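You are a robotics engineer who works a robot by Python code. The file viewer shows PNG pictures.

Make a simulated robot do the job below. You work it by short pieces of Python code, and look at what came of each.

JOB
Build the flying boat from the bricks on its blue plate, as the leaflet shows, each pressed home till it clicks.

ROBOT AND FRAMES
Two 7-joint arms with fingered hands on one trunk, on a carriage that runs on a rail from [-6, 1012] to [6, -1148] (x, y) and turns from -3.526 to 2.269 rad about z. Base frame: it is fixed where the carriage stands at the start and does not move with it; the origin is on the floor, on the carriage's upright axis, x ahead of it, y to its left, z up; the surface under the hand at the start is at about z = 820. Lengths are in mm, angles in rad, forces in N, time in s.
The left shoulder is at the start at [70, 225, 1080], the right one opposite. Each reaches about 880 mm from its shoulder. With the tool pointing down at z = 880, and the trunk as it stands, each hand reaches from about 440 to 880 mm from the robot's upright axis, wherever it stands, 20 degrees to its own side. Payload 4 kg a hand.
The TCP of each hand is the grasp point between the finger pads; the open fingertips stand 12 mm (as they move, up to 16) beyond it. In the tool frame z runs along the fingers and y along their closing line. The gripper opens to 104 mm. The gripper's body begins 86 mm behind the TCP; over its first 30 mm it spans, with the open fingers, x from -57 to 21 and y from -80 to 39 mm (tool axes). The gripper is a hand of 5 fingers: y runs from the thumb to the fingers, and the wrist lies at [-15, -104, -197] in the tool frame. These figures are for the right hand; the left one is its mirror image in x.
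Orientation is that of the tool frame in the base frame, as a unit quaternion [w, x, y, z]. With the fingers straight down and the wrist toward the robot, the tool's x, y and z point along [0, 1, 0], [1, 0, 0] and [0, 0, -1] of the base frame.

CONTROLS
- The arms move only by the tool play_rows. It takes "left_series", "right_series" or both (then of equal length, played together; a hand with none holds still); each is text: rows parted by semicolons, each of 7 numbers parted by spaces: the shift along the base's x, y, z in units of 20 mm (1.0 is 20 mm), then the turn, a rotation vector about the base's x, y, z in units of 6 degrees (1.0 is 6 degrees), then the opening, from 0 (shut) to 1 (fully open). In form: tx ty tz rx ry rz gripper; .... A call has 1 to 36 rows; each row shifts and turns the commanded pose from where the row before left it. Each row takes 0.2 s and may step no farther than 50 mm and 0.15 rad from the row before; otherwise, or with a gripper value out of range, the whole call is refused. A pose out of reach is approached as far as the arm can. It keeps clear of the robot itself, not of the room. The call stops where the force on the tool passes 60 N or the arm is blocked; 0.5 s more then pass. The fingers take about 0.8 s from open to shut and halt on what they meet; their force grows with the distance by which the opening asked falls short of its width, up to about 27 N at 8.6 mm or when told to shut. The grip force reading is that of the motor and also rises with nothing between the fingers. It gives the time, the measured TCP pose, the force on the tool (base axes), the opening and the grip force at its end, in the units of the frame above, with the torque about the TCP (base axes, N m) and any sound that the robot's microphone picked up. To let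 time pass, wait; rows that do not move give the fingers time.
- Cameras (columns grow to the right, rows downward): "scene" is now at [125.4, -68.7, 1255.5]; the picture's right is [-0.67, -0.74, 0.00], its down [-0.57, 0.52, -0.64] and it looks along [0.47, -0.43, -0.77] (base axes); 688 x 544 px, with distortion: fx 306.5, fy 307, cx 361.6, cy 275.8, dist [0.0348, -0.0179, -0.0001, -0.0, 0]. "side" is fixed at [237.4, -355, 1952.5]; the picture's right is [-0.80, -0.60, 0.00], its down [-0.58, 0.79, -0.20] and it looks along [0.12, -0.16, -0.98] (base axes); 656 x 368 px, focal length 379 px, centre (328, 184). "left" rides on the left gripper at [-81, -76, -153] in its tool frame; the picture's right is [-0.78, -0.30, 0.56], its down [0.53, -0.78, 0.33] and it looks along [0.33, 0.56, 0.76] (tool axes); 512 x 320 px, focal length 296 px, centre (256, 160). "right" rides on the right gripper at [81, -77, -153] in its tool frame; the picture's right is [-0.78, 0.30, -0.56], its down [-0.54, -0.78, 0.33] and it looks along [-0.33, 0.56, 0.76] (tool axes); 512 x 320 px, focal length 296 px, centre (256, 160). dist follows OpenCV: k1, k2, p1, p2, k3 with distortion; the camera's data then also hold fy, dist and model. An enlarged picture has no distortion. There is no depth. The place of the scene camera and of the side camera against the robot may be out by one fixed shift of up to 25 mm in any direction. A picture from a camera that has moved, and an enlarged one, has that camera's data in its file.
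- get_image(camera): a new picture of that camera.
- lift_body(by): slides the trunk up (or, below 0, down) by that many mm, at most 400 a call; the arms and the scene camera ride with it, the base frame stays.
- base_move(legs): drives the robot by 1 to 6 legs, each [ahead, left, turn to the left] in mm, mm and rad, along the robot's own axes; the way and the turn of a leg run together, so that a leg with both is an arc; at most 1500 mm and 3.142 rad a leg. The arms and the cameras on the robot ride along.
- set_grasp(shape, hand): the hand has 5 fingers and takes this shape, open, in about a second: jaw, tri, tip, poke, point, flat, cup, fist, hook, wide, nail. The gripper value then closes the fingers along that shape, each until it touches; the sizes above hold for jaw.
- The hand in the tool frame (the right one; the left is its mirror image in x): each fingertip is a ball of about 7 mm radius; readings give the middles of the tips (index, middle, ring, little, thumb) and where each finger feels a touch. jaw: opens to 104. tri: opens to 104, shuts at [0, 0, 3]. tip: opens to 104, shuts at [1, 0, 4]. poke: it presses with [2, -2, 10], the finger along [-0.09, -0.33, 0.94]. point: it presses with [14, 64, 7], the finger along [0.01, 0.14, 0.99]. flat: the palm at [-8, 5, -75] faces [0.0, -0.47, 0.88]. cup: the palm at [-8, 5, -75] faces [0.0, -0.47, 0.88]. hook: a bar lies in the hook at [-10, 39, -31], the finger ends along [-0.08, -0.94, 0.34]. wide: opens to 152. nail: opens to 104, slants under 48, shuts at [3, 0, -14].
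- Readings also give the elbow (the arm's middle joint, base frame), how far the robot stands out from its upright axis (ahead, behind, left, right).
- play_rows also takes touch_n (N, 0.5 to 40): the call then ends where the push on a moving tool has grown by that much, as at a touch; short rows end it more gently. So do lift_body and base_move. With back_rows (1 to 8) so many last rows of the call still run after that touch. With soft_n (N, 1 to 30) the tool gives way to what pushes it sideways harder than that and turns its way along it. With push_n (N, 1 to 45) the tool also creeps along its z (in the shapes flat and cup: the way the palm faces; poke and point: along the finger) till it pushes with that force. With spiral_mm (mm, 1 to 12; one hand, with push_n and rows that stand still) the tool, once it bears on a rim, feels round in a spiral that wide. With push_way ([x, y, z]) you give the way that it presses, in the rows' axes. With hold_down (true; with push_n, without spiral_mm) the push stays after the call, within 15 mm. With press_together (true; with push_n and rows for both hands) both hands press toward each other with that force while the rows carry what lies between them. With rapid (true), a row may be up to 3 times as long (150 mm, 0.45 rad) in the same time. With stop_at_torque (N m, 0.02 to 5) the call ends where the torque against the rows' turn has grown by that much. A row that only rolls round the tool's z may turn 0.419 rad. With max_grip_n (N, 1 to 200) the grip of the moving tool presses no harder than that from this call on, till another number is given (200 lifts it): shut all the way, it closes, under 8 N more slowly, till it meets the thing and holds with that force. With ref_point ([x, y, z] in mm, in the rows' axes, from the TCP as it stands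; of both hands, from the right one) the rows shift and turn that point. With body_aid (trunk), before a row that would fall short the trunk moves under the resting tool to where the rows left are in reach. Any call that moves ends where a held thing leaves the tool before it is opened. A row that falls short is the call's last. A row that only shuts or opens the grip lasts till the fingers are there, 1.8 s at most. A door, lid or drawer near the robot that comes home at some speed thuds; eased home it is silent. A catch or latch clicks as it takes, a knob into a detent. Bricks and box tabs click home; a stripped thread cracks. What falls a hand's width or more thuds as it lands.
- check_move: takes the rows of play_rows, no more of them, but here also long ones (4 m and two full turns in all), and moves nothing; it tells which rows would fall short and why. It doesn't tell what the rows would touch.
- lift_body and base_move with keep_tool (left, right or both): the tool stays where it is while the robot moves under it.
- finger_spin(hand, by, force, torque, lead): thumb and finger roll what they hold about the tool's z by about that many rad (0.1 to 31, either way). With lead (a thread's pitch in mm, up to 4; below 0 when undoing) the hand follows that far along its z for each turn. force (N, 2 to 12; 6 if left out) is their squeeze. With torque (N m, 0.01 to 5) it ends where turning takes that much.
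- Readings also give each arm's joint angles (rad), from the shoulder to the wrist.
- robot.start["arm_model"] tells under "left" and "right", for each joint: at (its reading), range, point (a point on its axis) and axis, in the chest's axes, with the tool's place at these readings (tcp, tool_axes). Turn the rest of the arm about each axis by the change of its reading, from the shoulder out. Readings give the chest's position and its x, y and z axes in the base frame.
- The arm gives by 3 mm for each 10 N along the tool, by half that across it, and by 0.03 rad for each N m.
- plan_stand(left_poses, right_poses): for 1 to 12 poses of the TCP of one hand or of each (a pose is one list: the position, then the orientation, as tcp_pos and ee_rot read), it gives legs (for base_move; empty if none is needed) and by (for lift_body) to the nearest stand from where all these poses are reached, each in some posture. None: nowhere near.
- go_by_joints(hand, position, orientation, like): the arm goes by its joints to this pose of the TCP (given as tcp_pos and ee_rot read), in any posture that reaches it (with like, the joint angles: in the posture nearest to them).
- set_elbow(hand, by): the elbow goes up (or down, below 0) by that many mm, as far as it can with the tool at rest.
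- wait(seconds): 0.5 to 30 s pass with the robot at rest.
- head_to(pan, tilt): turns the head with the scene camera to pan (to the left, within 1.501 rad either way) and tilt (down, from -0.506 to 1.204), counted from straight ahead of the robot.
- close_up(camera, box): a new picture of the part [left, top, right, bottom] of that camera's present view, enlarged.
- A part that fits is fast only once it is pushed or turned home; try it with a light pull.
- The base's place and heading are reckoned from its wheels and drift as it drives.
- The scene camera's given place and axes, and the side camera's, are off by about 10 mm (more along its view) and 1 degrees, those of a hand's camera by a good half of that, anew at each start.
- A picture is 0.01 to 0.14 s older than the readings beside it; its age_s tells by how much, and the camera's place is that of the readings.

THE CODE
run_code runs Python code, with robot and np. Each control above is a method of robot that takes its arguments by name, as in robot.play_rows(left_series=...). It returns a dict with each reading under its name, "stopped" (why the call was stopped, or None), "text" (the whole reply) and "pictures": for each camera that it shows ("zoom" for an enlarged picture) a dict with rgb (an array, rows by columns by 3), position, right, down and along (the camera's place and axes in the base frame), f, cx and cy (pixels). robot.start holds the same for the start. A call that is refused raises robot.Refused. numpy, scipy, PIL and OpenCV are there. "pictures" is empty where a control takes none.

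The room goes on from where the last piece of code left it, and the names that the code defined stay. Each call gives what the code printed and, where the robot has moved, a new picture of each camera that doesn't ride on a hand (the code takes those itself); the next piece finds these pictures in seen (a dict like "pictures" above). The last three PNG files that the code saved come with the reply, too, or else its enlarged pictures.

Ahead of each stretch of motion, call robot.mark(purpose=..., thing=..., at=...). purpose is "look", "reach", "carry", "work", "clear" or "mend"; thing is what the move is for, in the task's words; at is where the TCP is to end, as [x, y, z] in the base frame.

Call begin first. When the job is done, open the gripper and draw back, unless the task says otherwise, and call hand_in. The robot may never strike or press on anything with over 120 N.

Request:
begin()

```text
The code runs in /workdir/runs/start0.
time: 0.0
left_tcp_pos: [484.8, -96.7, 1127.2]
left_ee_rot: [0.0, 0.707, 0.707, 0.0]
left_force: [0.0, 0.0, -0.1]
left_torque: [-0.01, 0.01, -0.02]
left_width: 103.4
left_finger_force: 0.0
left_shape: jaw
left_fingertips: [[-6.3, 57.2, 3.2], [11.2, 58.9, 4.0], [28.9, 59.8, 0.4], [43.3, 56.8, -19.4], [-0.2, -58.7, 2.0]]
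left_joint angles: [2.107, 0.077, -1.415, 1.546, -1.686, 1.714, -1.688]
left_elbow: [362.7, 233.3, 1257.0]
right_tcp_pos: [364.9, -402.2, 1158.3]
right_ee_rot: [0.001, 0.707, 0.707, 0.0]
right_force: [0.2, 0.3, 0.0]
right_torque: [0.02, 0.0, -0.02]
right_width: 103.4
right_finger_force: 0.0
right_shape: jaw
right_fingertips: [[5.3, 58.0, 3.4], [-10.7, 59.0, 4.1], [-28.5, 59.3, 0.1], [-43.3, 56.7, -18.4], [0.2, -59.3, 2.7]]
right_joint angles: [1.503, 1.386, -0.435, 2.016, 1.648, -2.011, 0.576]
right_elbow: [142.4, -559.8, 1094.8]
trunk travel left (down, up): [-575.0, 365.0]
robot x, y, heading: [1.8, -0.2, 0.001]
stands out: [561.0, 228.0, 1233.0, 1369.0]
chest position: [-0.4, -0.5, 1079.2]
chest axes: [[1.0, 0.0, 0.0], [0.0, 1.0, 0.0], [0.0, 0.0, 1.0]]
head pan, tilt: [-0.74, 0.881]
at 0 s; pictures: scene, side
```

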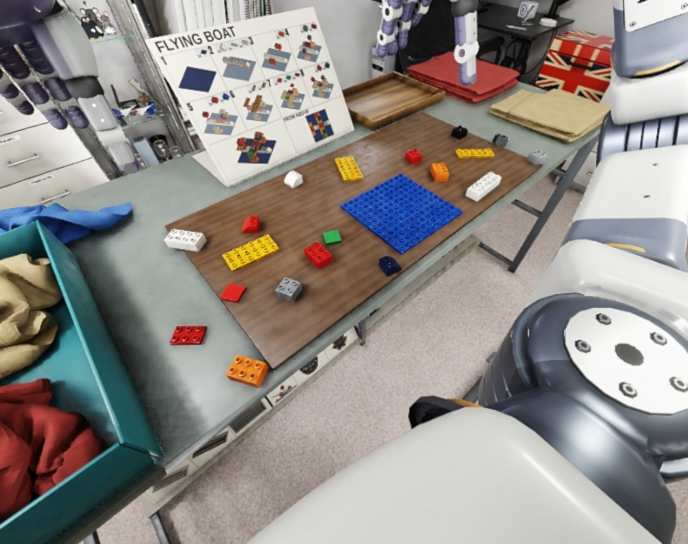

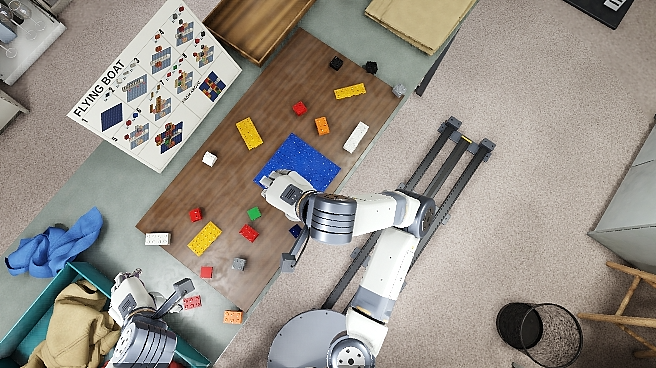

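```python
from PIL import Image
import cv2, json
def save(p,name,scale=1):
    im=Image.fromarray(np.asarray(p['rgb']).astype(np.uint8))
    if scale!=1: im=im.resize((int(im.width*scale),int(im.height*scale)),Image.LANCZOS)
    im.save(name)
r=robot.close_up(camera='scene',box=[140,0,370,190])
print(r['text'])
p=r['pictures']['zoom']; print({k:v for k,v in p.items() if k!='rgb'}, p['rgb'].shape)
save(p,'a.png')
r=robot.close_up(camera='side',box=[60,0,250,180])
p=r['pictures']['zoom']; print({k:v for k,v in p.items() if k!='rgb'}, p['rgb'].shape)
save(p,'b.png')
print(robot.start.keys())
print(robot.start['arm_model'])
```

```text
2.90 times; it has an f, cx and cy of its own
{'position': array([ 125.4,  -68.7, 1255.5]), 'right': array([-0.6737, -0.739 ,  0.    ]), 'down': array([-0.5703,  0.5198, -0.636 ]), 'along': array([ 0.47  , -0.4285, -0.7717]), 'f': 888.9, 'cx': 648.5, 'cy': 786.3, 'age_s': 0.112} (541, 688, 3)
{'position': array([ 237.4, -355. , 1952.5]), 'right': array([-0.8022, -0.5971,  0.    ]), 'down': array([-0.5845,  0.7853, -0.2039]), 'along': array([ 0.1217, -0.1636, -0.979 ]), 'f': 775.0, 'cx': 670.6, 'cy': 376.2, 'age_s': 0.099} (368, 656, 3)
dict_keys(['stopped', 'text', 'time', 'left_tcp_pos', 'left_ee_rot', 'left_force', 'left_torque', 'left_width', 'left_finger_force', 'left_shape', 'left_fingertips', 'left_joint angles', 'left_elbow', 'right_tcp_pos', 'right_ee_rot', 'right_force', 'right_torque', 'right_width', 'right_finger_force', 'right_shape', 'right_fingertips', 'right_joint angles', 'right_elbow', 'trunk travel left (down, up)', 'robot x, y, heading', 'stands out', 'chest position', 'chest axes', 'head pan, tilt', 'pictures', 'arm_model'])
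{'left': {'at': [2.10644, 0.07732, -1.41546, 1.54706, -1.68529, 1.71391, -1.68826], 'range': [[-1.15192, 2.96706], [-0.40143, 2.56563], [-2.56563, 2.56563], [0.03491, 2.51327], [-2.86234, 2.86234], [-2.00713, 2.00713], [-3.00197, 3.00197]], 'point': [[70.0, 155.0, 0.0], [70.0, 225.0, 0.0], [157.4, 232.9, 51.9], [361.2, 231.6, 176.4], [379.1, 132.9, 205.4], [380.6, -81.0, 245.4], [413.7, -81.0, 201.5]], 'axis': [[0.0, -1.0, 0.0], [-0.5104, 0.0, 0.86], [-0.8574, -0.0773, -0.5088], [0.5145, -0.1542, -0.8435], [-0.007, 0.9829, -0.184], [0.793, 0.1176, 0.5977], [-0.6019, 0.0, 0.7986]], 'slides': [False, False, False, False, False, False, False], 'tcp': [485.1, -96.0, 48.2], 'tool_axes': [[-0.0003, 1.0, -0.0002], [1.0, 0.0003, 0.0001], [0.0001, -0.0002, -1.0]]}, 'right': {'at': [1.5022, 1.38614, -0.43529, 2.01638, 1.64759, -2.0101, 0.57578], 'range': [[-1.15192, 2.96706], [-0.40143, 2.56563], [-2.56563, 2.56563], [0.03491, 2.51327], [-2.86234, 2.86234], [-2.00713, 2.00713], [-3.00197, 3.00197]], 'point': [[70.0, -155.0, 0.0], [70.0, -225.0, 0.0], [88.7, -325.3, -1.3], [141.8, -557.7, 13.2], [185.0, -524.2, 102.1], [261.3, -416.8, 275.3], [294.3, -416.8, 231.4]], 'axis': [[0.0, -1.0, 0.0], [-0.0685, 0.0, -0.9977], [0.1831, -0.983, -0.0126], [-0.8603, -0.1664, 0.4818], [0.3503, 0.4935, 0.7961], [0.4353, -0.8383, 0.3282], [0.6017, -0.0003, -0.7987]], 'slides': [False, False, False, False, False, False, False], 'tcp': [365.7, -401.9, 78.0], 'tool_axes': [[-0.0004, 1.0, -0.0008], [1.0, 0.0004, -0.0002], [-0.0002, -0.0008, -1.0]]}}
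at 0 s; pictures: a.png, b.png
```

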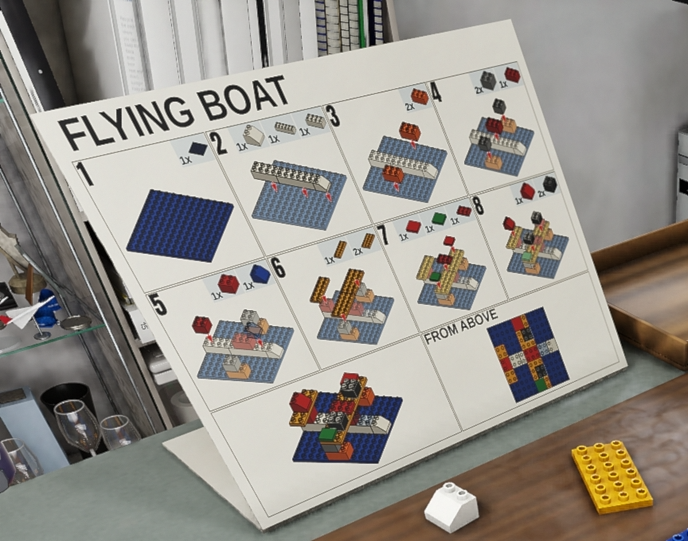

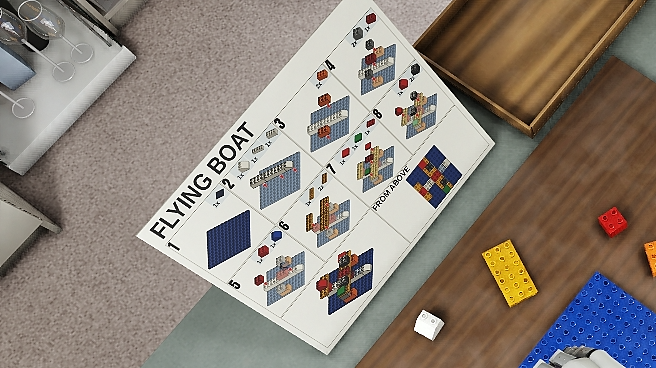

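```python
def zoom(cam,box,name=None,scale=1):
    r=robot.close_up(camera=cam,box=box)
    p=r['pictures']['zoom']
    if name: save(p,name,scale)
    return p
z1=zoom('scene',[190,25,290,104],'a.png',1.7)
z2=zoom('scene',[250,15,350,94],'b.png',1.7)
z3=zoom('scene',[185,75,285,154],'c.png',1.7)
```

```text
at 0 s; pictures: a.png, b.png, c.png
```

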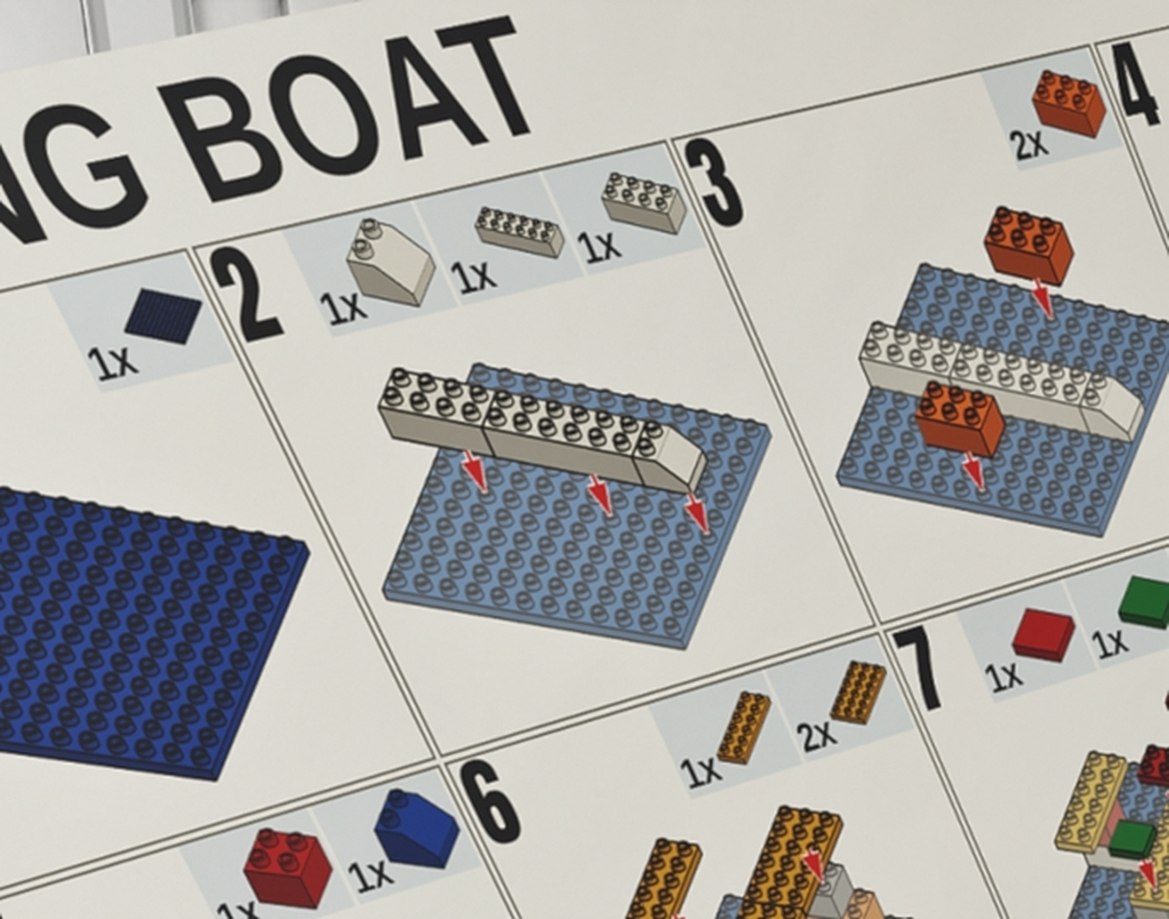

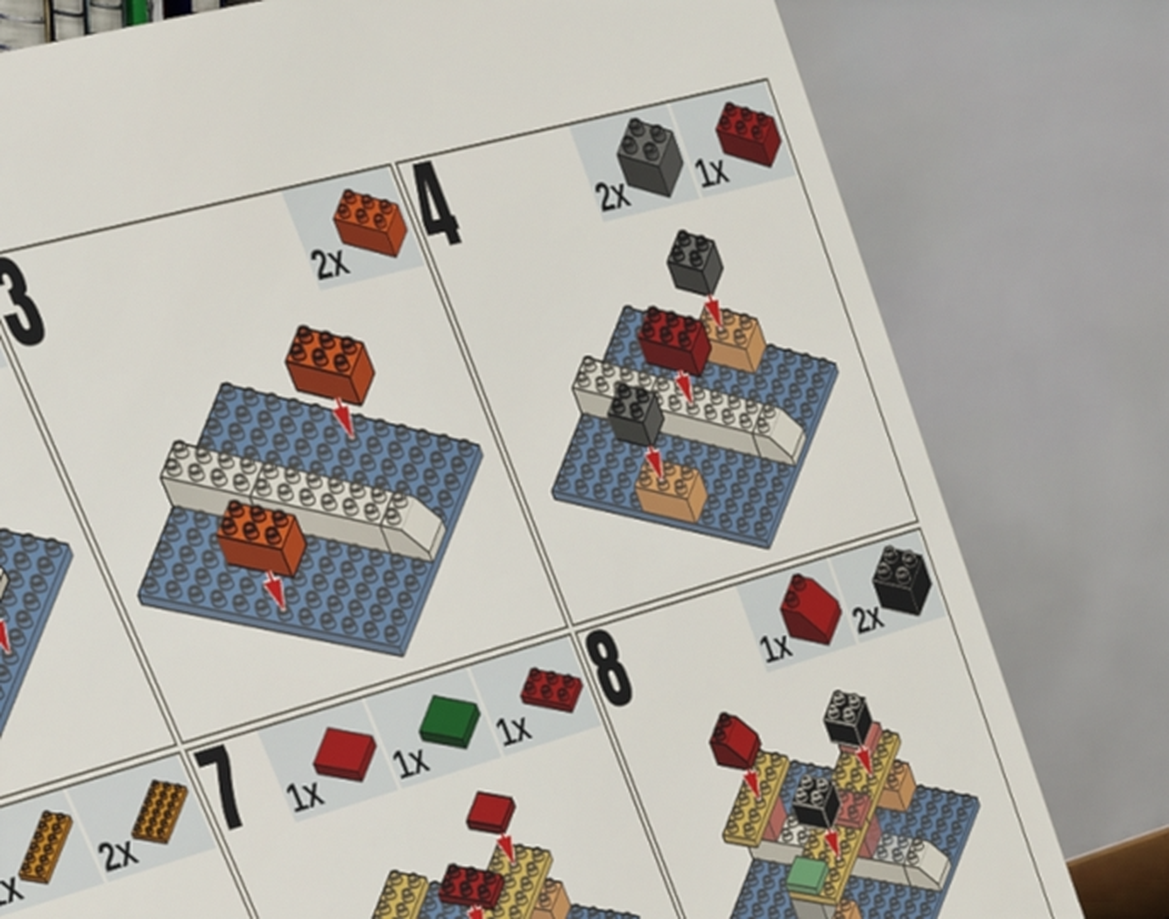

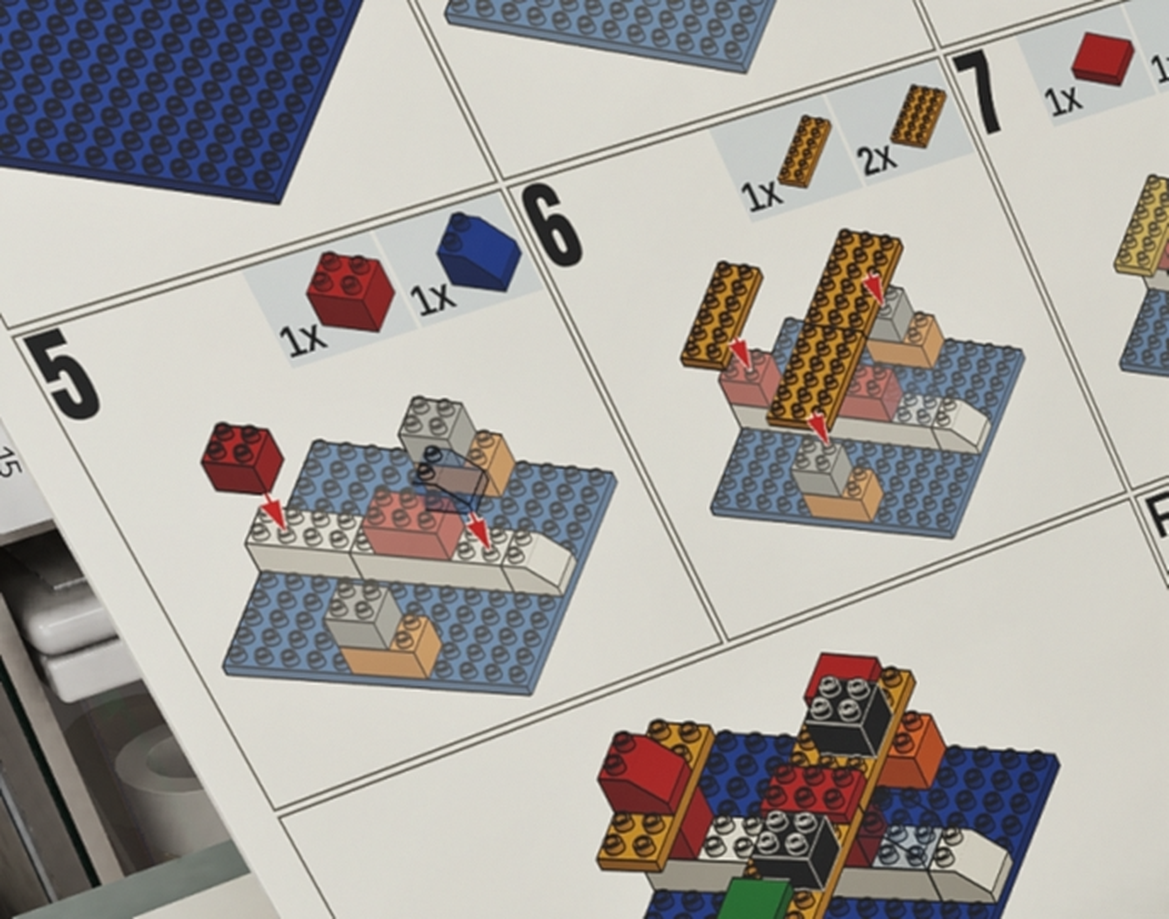

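```python
z4=zoom('scene',[260,55,350,126],'a.png',1.7)
z5=zoom('scene',[215,115,295,178],'b.png',1.7)
z6=zoom('scene',[285,95,350,147],'c.png',1.7)
```

```text
at 0 s; pictures: a.png, b.png, c.png
```

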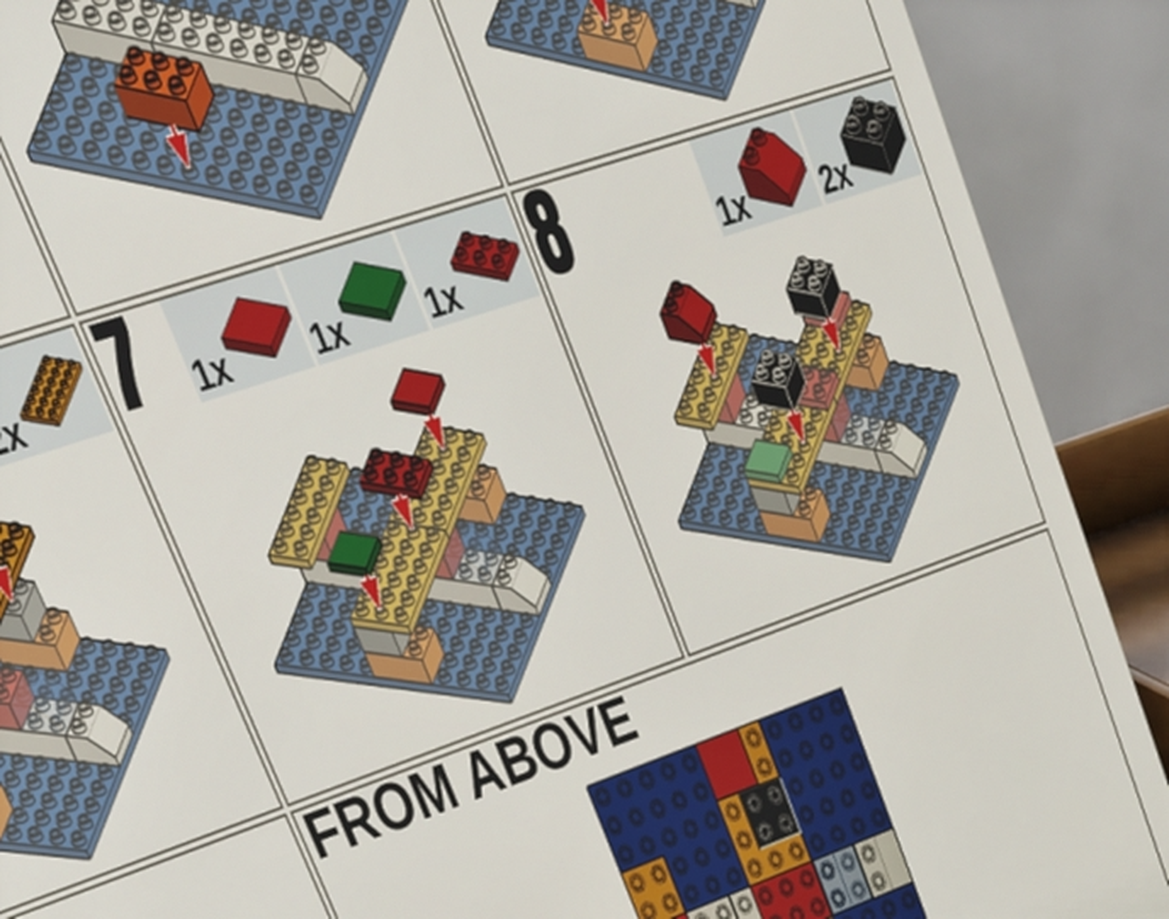

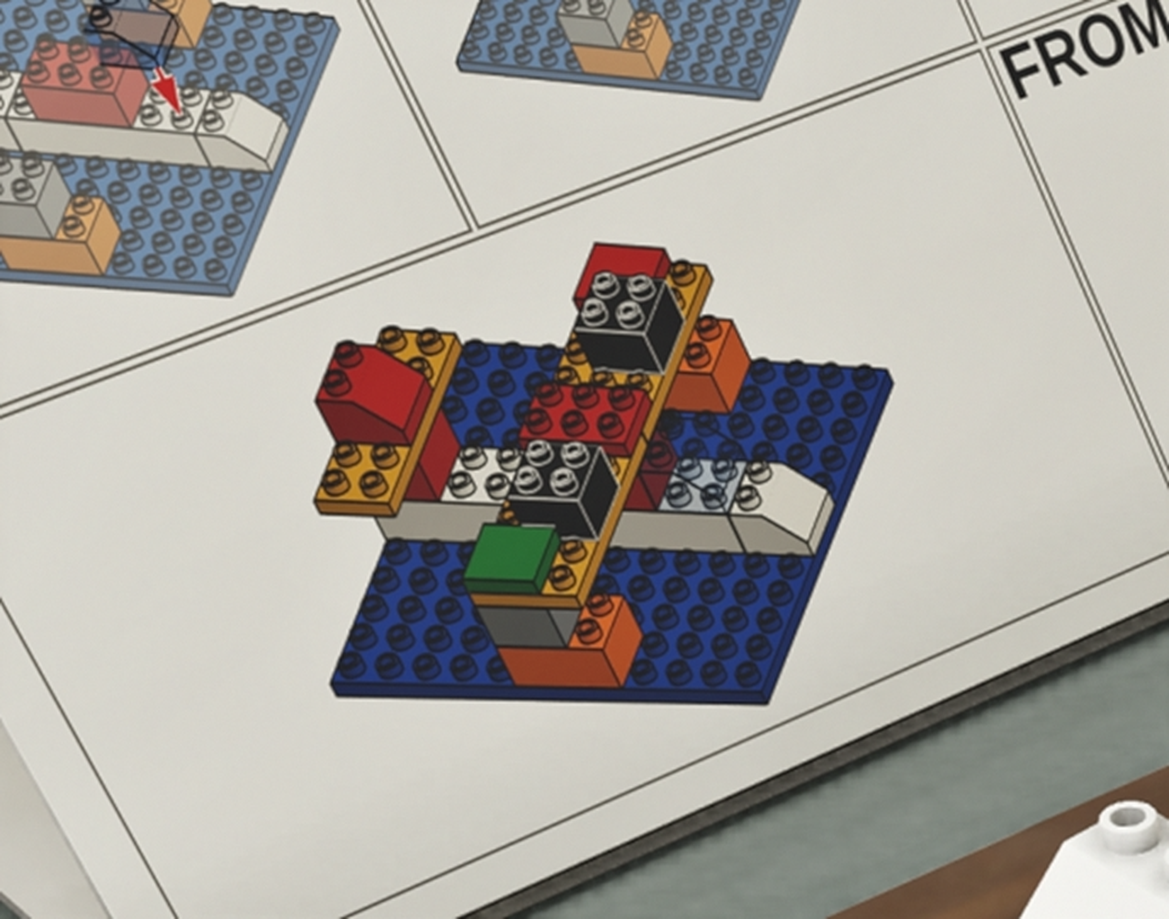

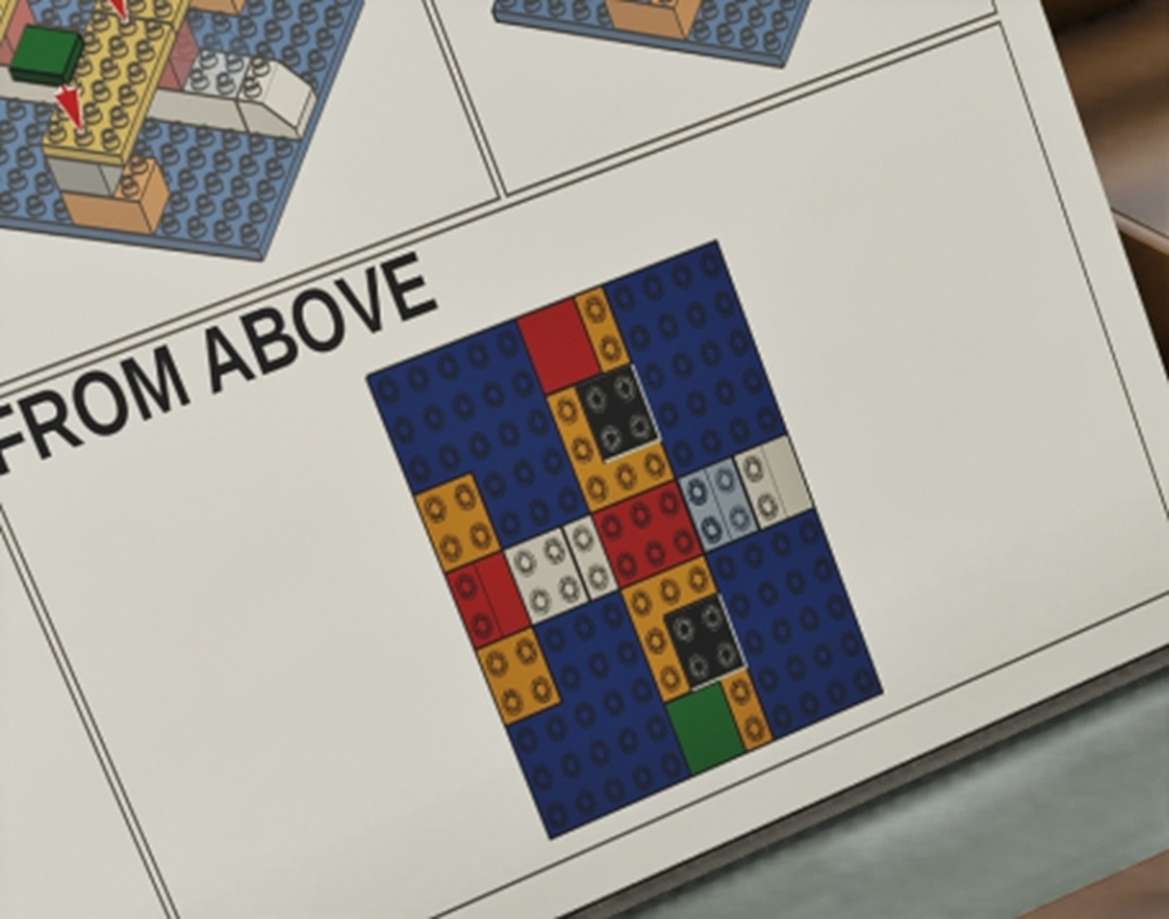

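```python
z7=zoom('scene',[150,190,360,400],'a.png',1.7)
z8=zoom('scene',[330,110,560,290],'b.png',1.7)
z9=zoom('side',[130,30,420,340],'c.png',1.8)
```

```text
at 0 s; pictures: a.png, b.png, c.png
```

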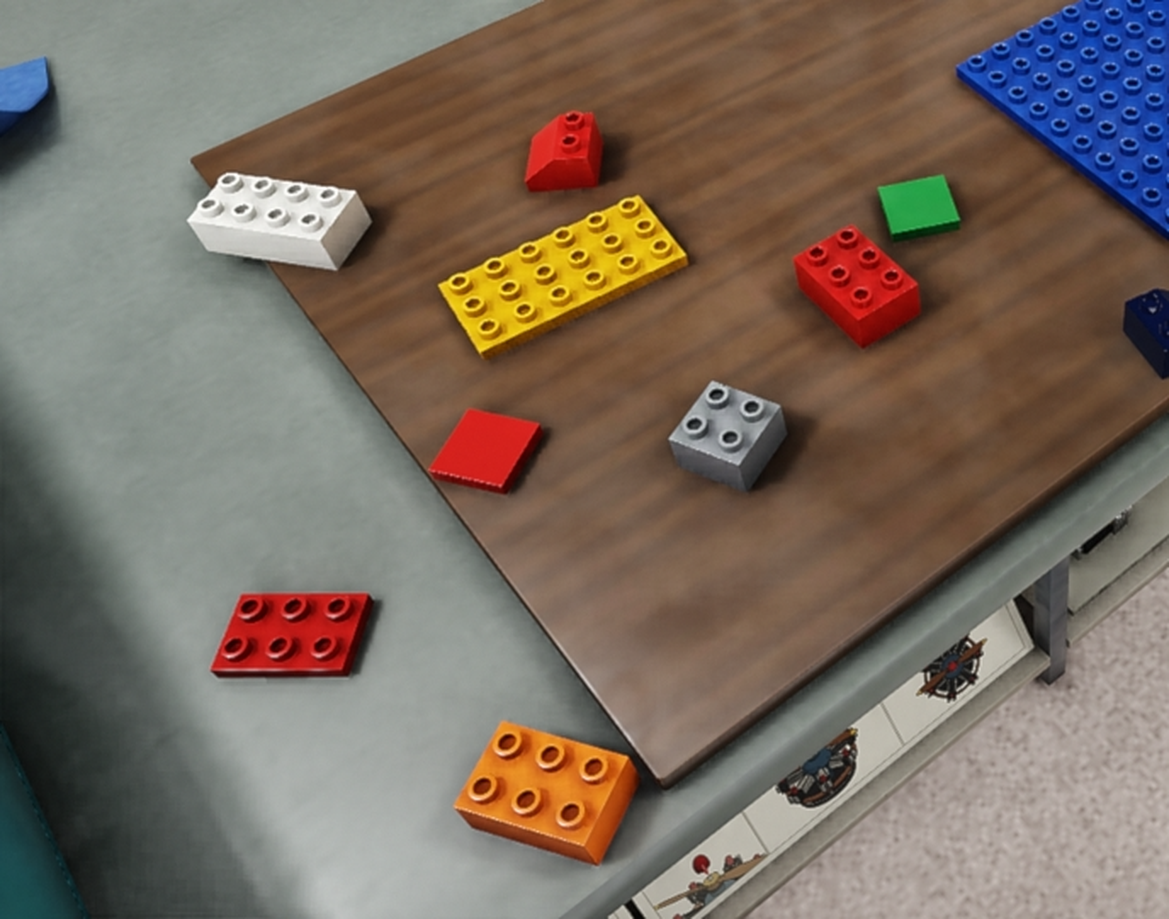

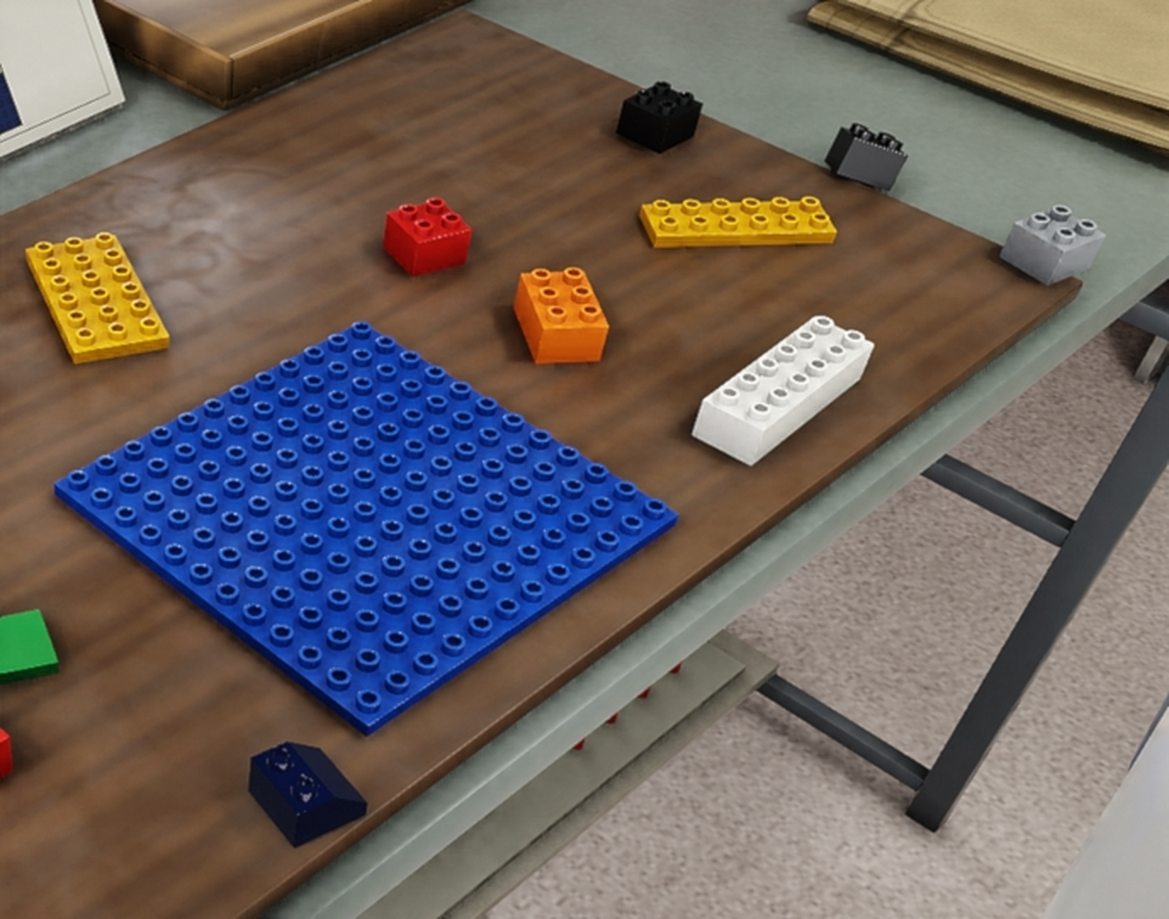

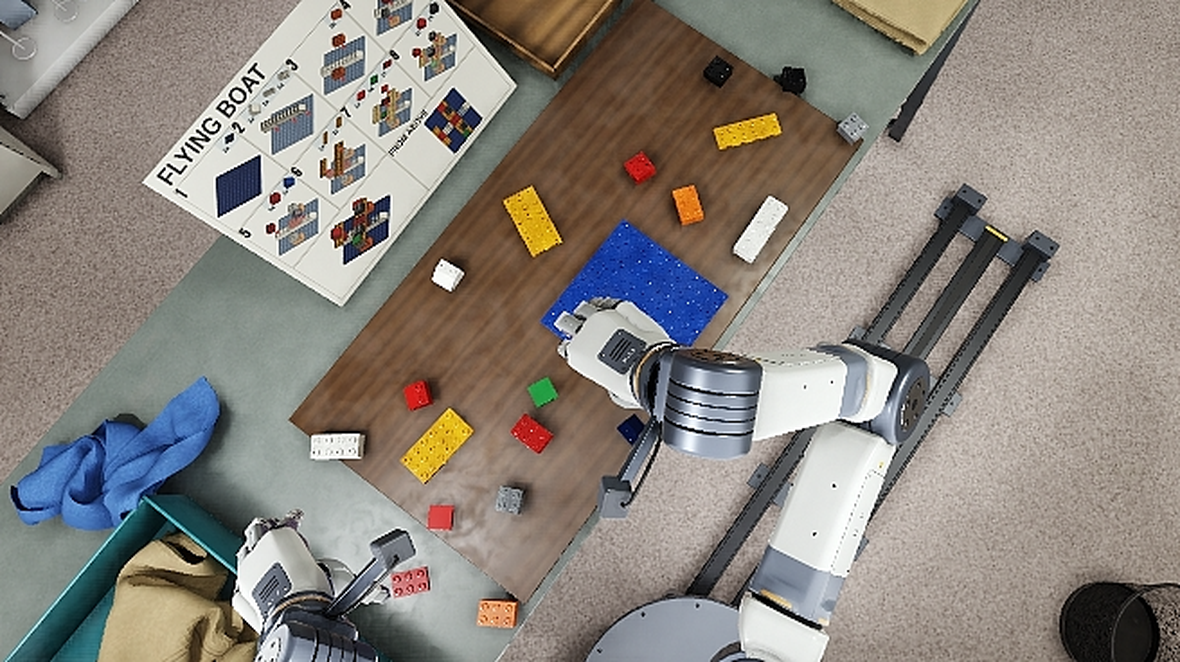

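```python
pl=robot.get_image(camera='left')['pictures']['left']; pr=robot.get_image(camera='right')['pictures']['right']
print({k:v for k,v in pl.items() if k!='rgb'}); print({k:v for k,v in pr.items() if k!='rgb'})
im=np.vstack([pl['rgb'],pr['rgb']]); Image.fromarray(im).resize((1024,1280),Image.LANCZOS).save('a.png')
print({k:v for k,v in robot.start['pictures']['scene'].items() if k!='rgb'})
# rectify from above
src=np.float32([[367,376],[717,240],[883,691],[550,838]])/1.7
dst=np.float32([[60,60],[780,60],[780,780],[60,780]])
H=cv2.getPerspectiveTransform(src,dst)
o=cv2.warpPerspective(z6['rgb'],H,(840,840),flags=cv2.INTER_CUBIC)
for i in range(12):
    cv2.putText(o,str(i),(60+60*i+18,45),0,0.8,(0,0,0),2)
    cv2.putText(o,str(11-i),(15,60+60*i+40),0,0.8,(0,0,0),2)
Image.fromarray(o).save('b.png')
```

```text
{'position': array([ 408.8, -178.2, 1282.6]), 'right': array([-0.2959, -0.7763, -0.5565]), 'down': array([-0.7777,  0.5341, -0.3316]), 'along': array([ 0.5546,  0.3347, -0.7618]), 'f': 296.4, 'cx': 256.0, 'cy': 160.0, 'age_s': 0.113}
{'position': array([ 289.9, -320.6, 1311.5]), 'right': array([ 0.2953, -0.7753,  0.5583]), 'down': array([-0.7768, -0.535 , -0.3322]), 'along': array([ 0.5563, -0.3356, -0.7603]), 'f': 296.4, 'cx': 256.0, 'cy': 160.0, 'age_s': 0.111}
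{'position': array([ 125.4,  -68.7, 1255.5]), 'right': array([-0.6737, -0.739 ,  0.    ]), 'down': array([-0.5703,  0.5198, -0.636 ]), 'along': array([ 0.47  , -0.4285, -0.7717]), 'f': 306.5, 'cx': 361.6, 'cy': 275.8, 'fy': 307.0, 'dist': array([ 0.0348, -0.0179, -0.0001, -0.    ,  0.    ]), 'model': 'radial', 'age_s': 0.112}
at 0 s; pictures: a.png, b.png
```

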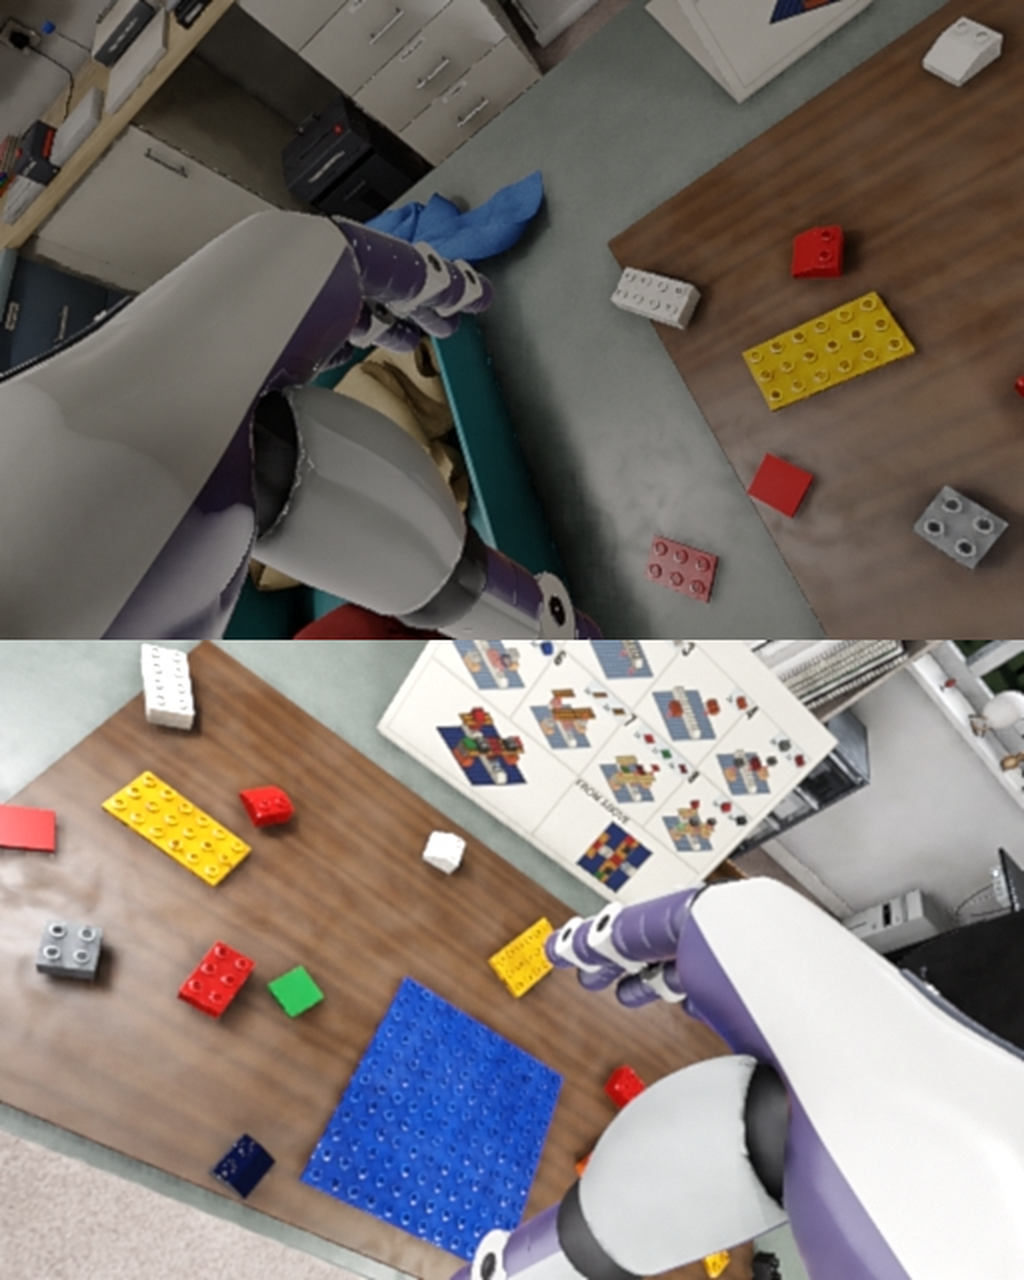

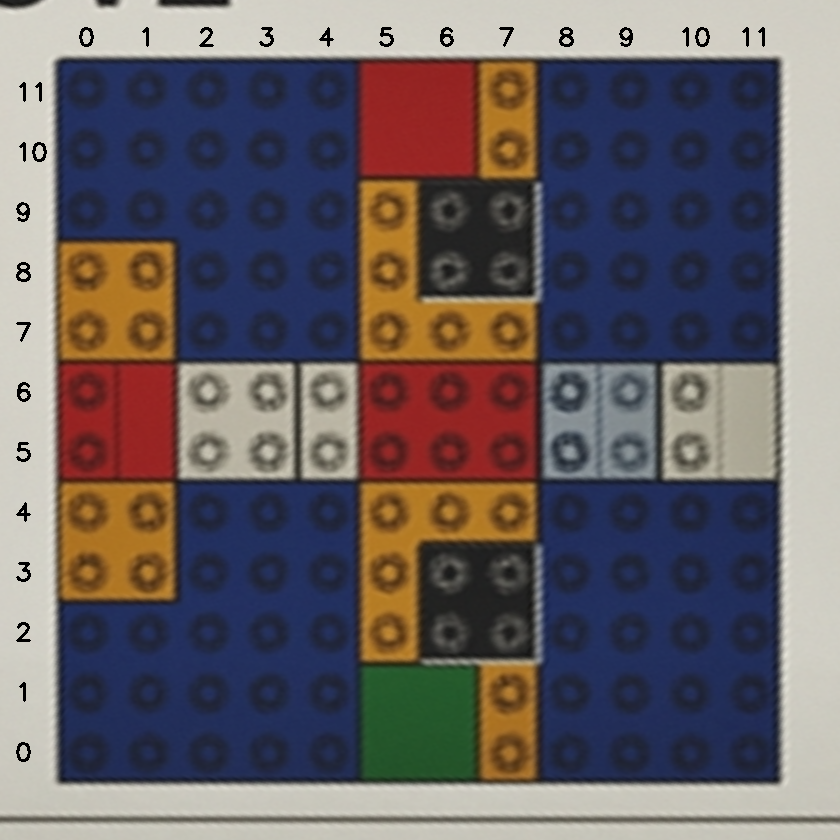

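```python
from scipy.spatial.transform import Rotation as Rot
from scipy.optimize import least_squares
import time, pickle
np.set_printoptions(precision=3,suppress=True,linewidth=160)
def camR(p):
    R=np.array([p['right'],p['down'],p['along']]).T
    u,s,vt=np.linalg.svd(R); return u@vt
def proj(p,X):
    X=np.atleast_2d(X); q=(X-p['position'])@camR(p)
    x=q[:,0]/q[:,2]; y=q[:,1]/q[:,2]
    if 'dist' in p:
        k1,k2,p1,p2,k3=p['dist']; r2=x*x+y*y; d=1+k1*r2+k2*r2*r2+k3*r2**3
        x,y=x*d+2*p1*x*y+p2*(r2+2*x*x), y*d+p1*(r2+2*y*y)+2*p2*x*y
    return np.c_[p['f']*x+p['cx'],p.get('fy',p['f'])*y+p['cy']]
def ray(p,uv):
    uv=np.atleast_2d(np.array(uv,float))
    if 'dist' in p:
        K=np.array([[p['f'],0,p['cx']],[0,p.get('fy',p['f']),p['cy']],[0,0,1]])
        n=cv2.undistortPoints(uv.reshape(-1,1,2),K,np.array(p['dist'])).reshape(-1,2)
    else: n=(uv-[p['cx'],p['cy']])/p['f']
    d=np.c_[n,np.ones(len(n))]@camR(p).T
    return d/np.linalg.norm(d,axis=1)[:,None]
def hit(p,uv,z):
    d=ray(p,uv); t=(z-p['position'][2])/d[:,2]
    return p['position']+d*t[:,None]
c=np.array([[55,490],[362,320],[678,515],[368,728]])/1.7
print(hit(z8,c,826))
print(hit(pr,np.array([[407,977-640],[563,1077-640],[302,1180-640]])/2,826))
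zs=zoom('scene',[338,165,466,260],'a.png',1.7)
zr=zoom('right',[145,160,290,315],'b.png',2)
print({k:v for k,v in zs.items() if k!='rgb'},zs['rgb'].shape,{k:v for k,v in zr.items() if k!='rgb'},zr['rgb'].shape)
```

```text
[[ 565.867 -407.459  826.   ]
 [ 566.366 -602.774  826.   ]
 [ 373.411 -593.35   826.   ]
 [ 376.852 -403.017  826.   ]]
[[ 559.113 -439.981  826.   ]
 [ 557.279 -637.629  826.   ]
 [ 363.253 -437.108  826.   ]]
{'position': array([ 125.4,  -68.7, 1255.5]), 'right': array([-0.674, -0.739,  0.   ]), 'down': array([-0.57 ,  0.52 , -0.636]), 'along': array([ 0.47 , -0.428, -0.772]), 'f': 1653.4, 'cx': 127.1, 'cy': 610.0, 'age_s': 0.112} (541, 688, 3) {'position': array([ 289.9, -320.6, 1311.5]), 'right': array([ 0.295, -0.775,  0.558]), 'down': array([-0.777, -0.535, -0.332]), 'along': array([ 0.556, -0.336, -0.76 ]), 'f': 612.0, 'cx': 335.5, 'cy': 0.0, 'age_s': 0.111} (320, 512, 3)
at 0 s; pictures: a.png, b.png
```

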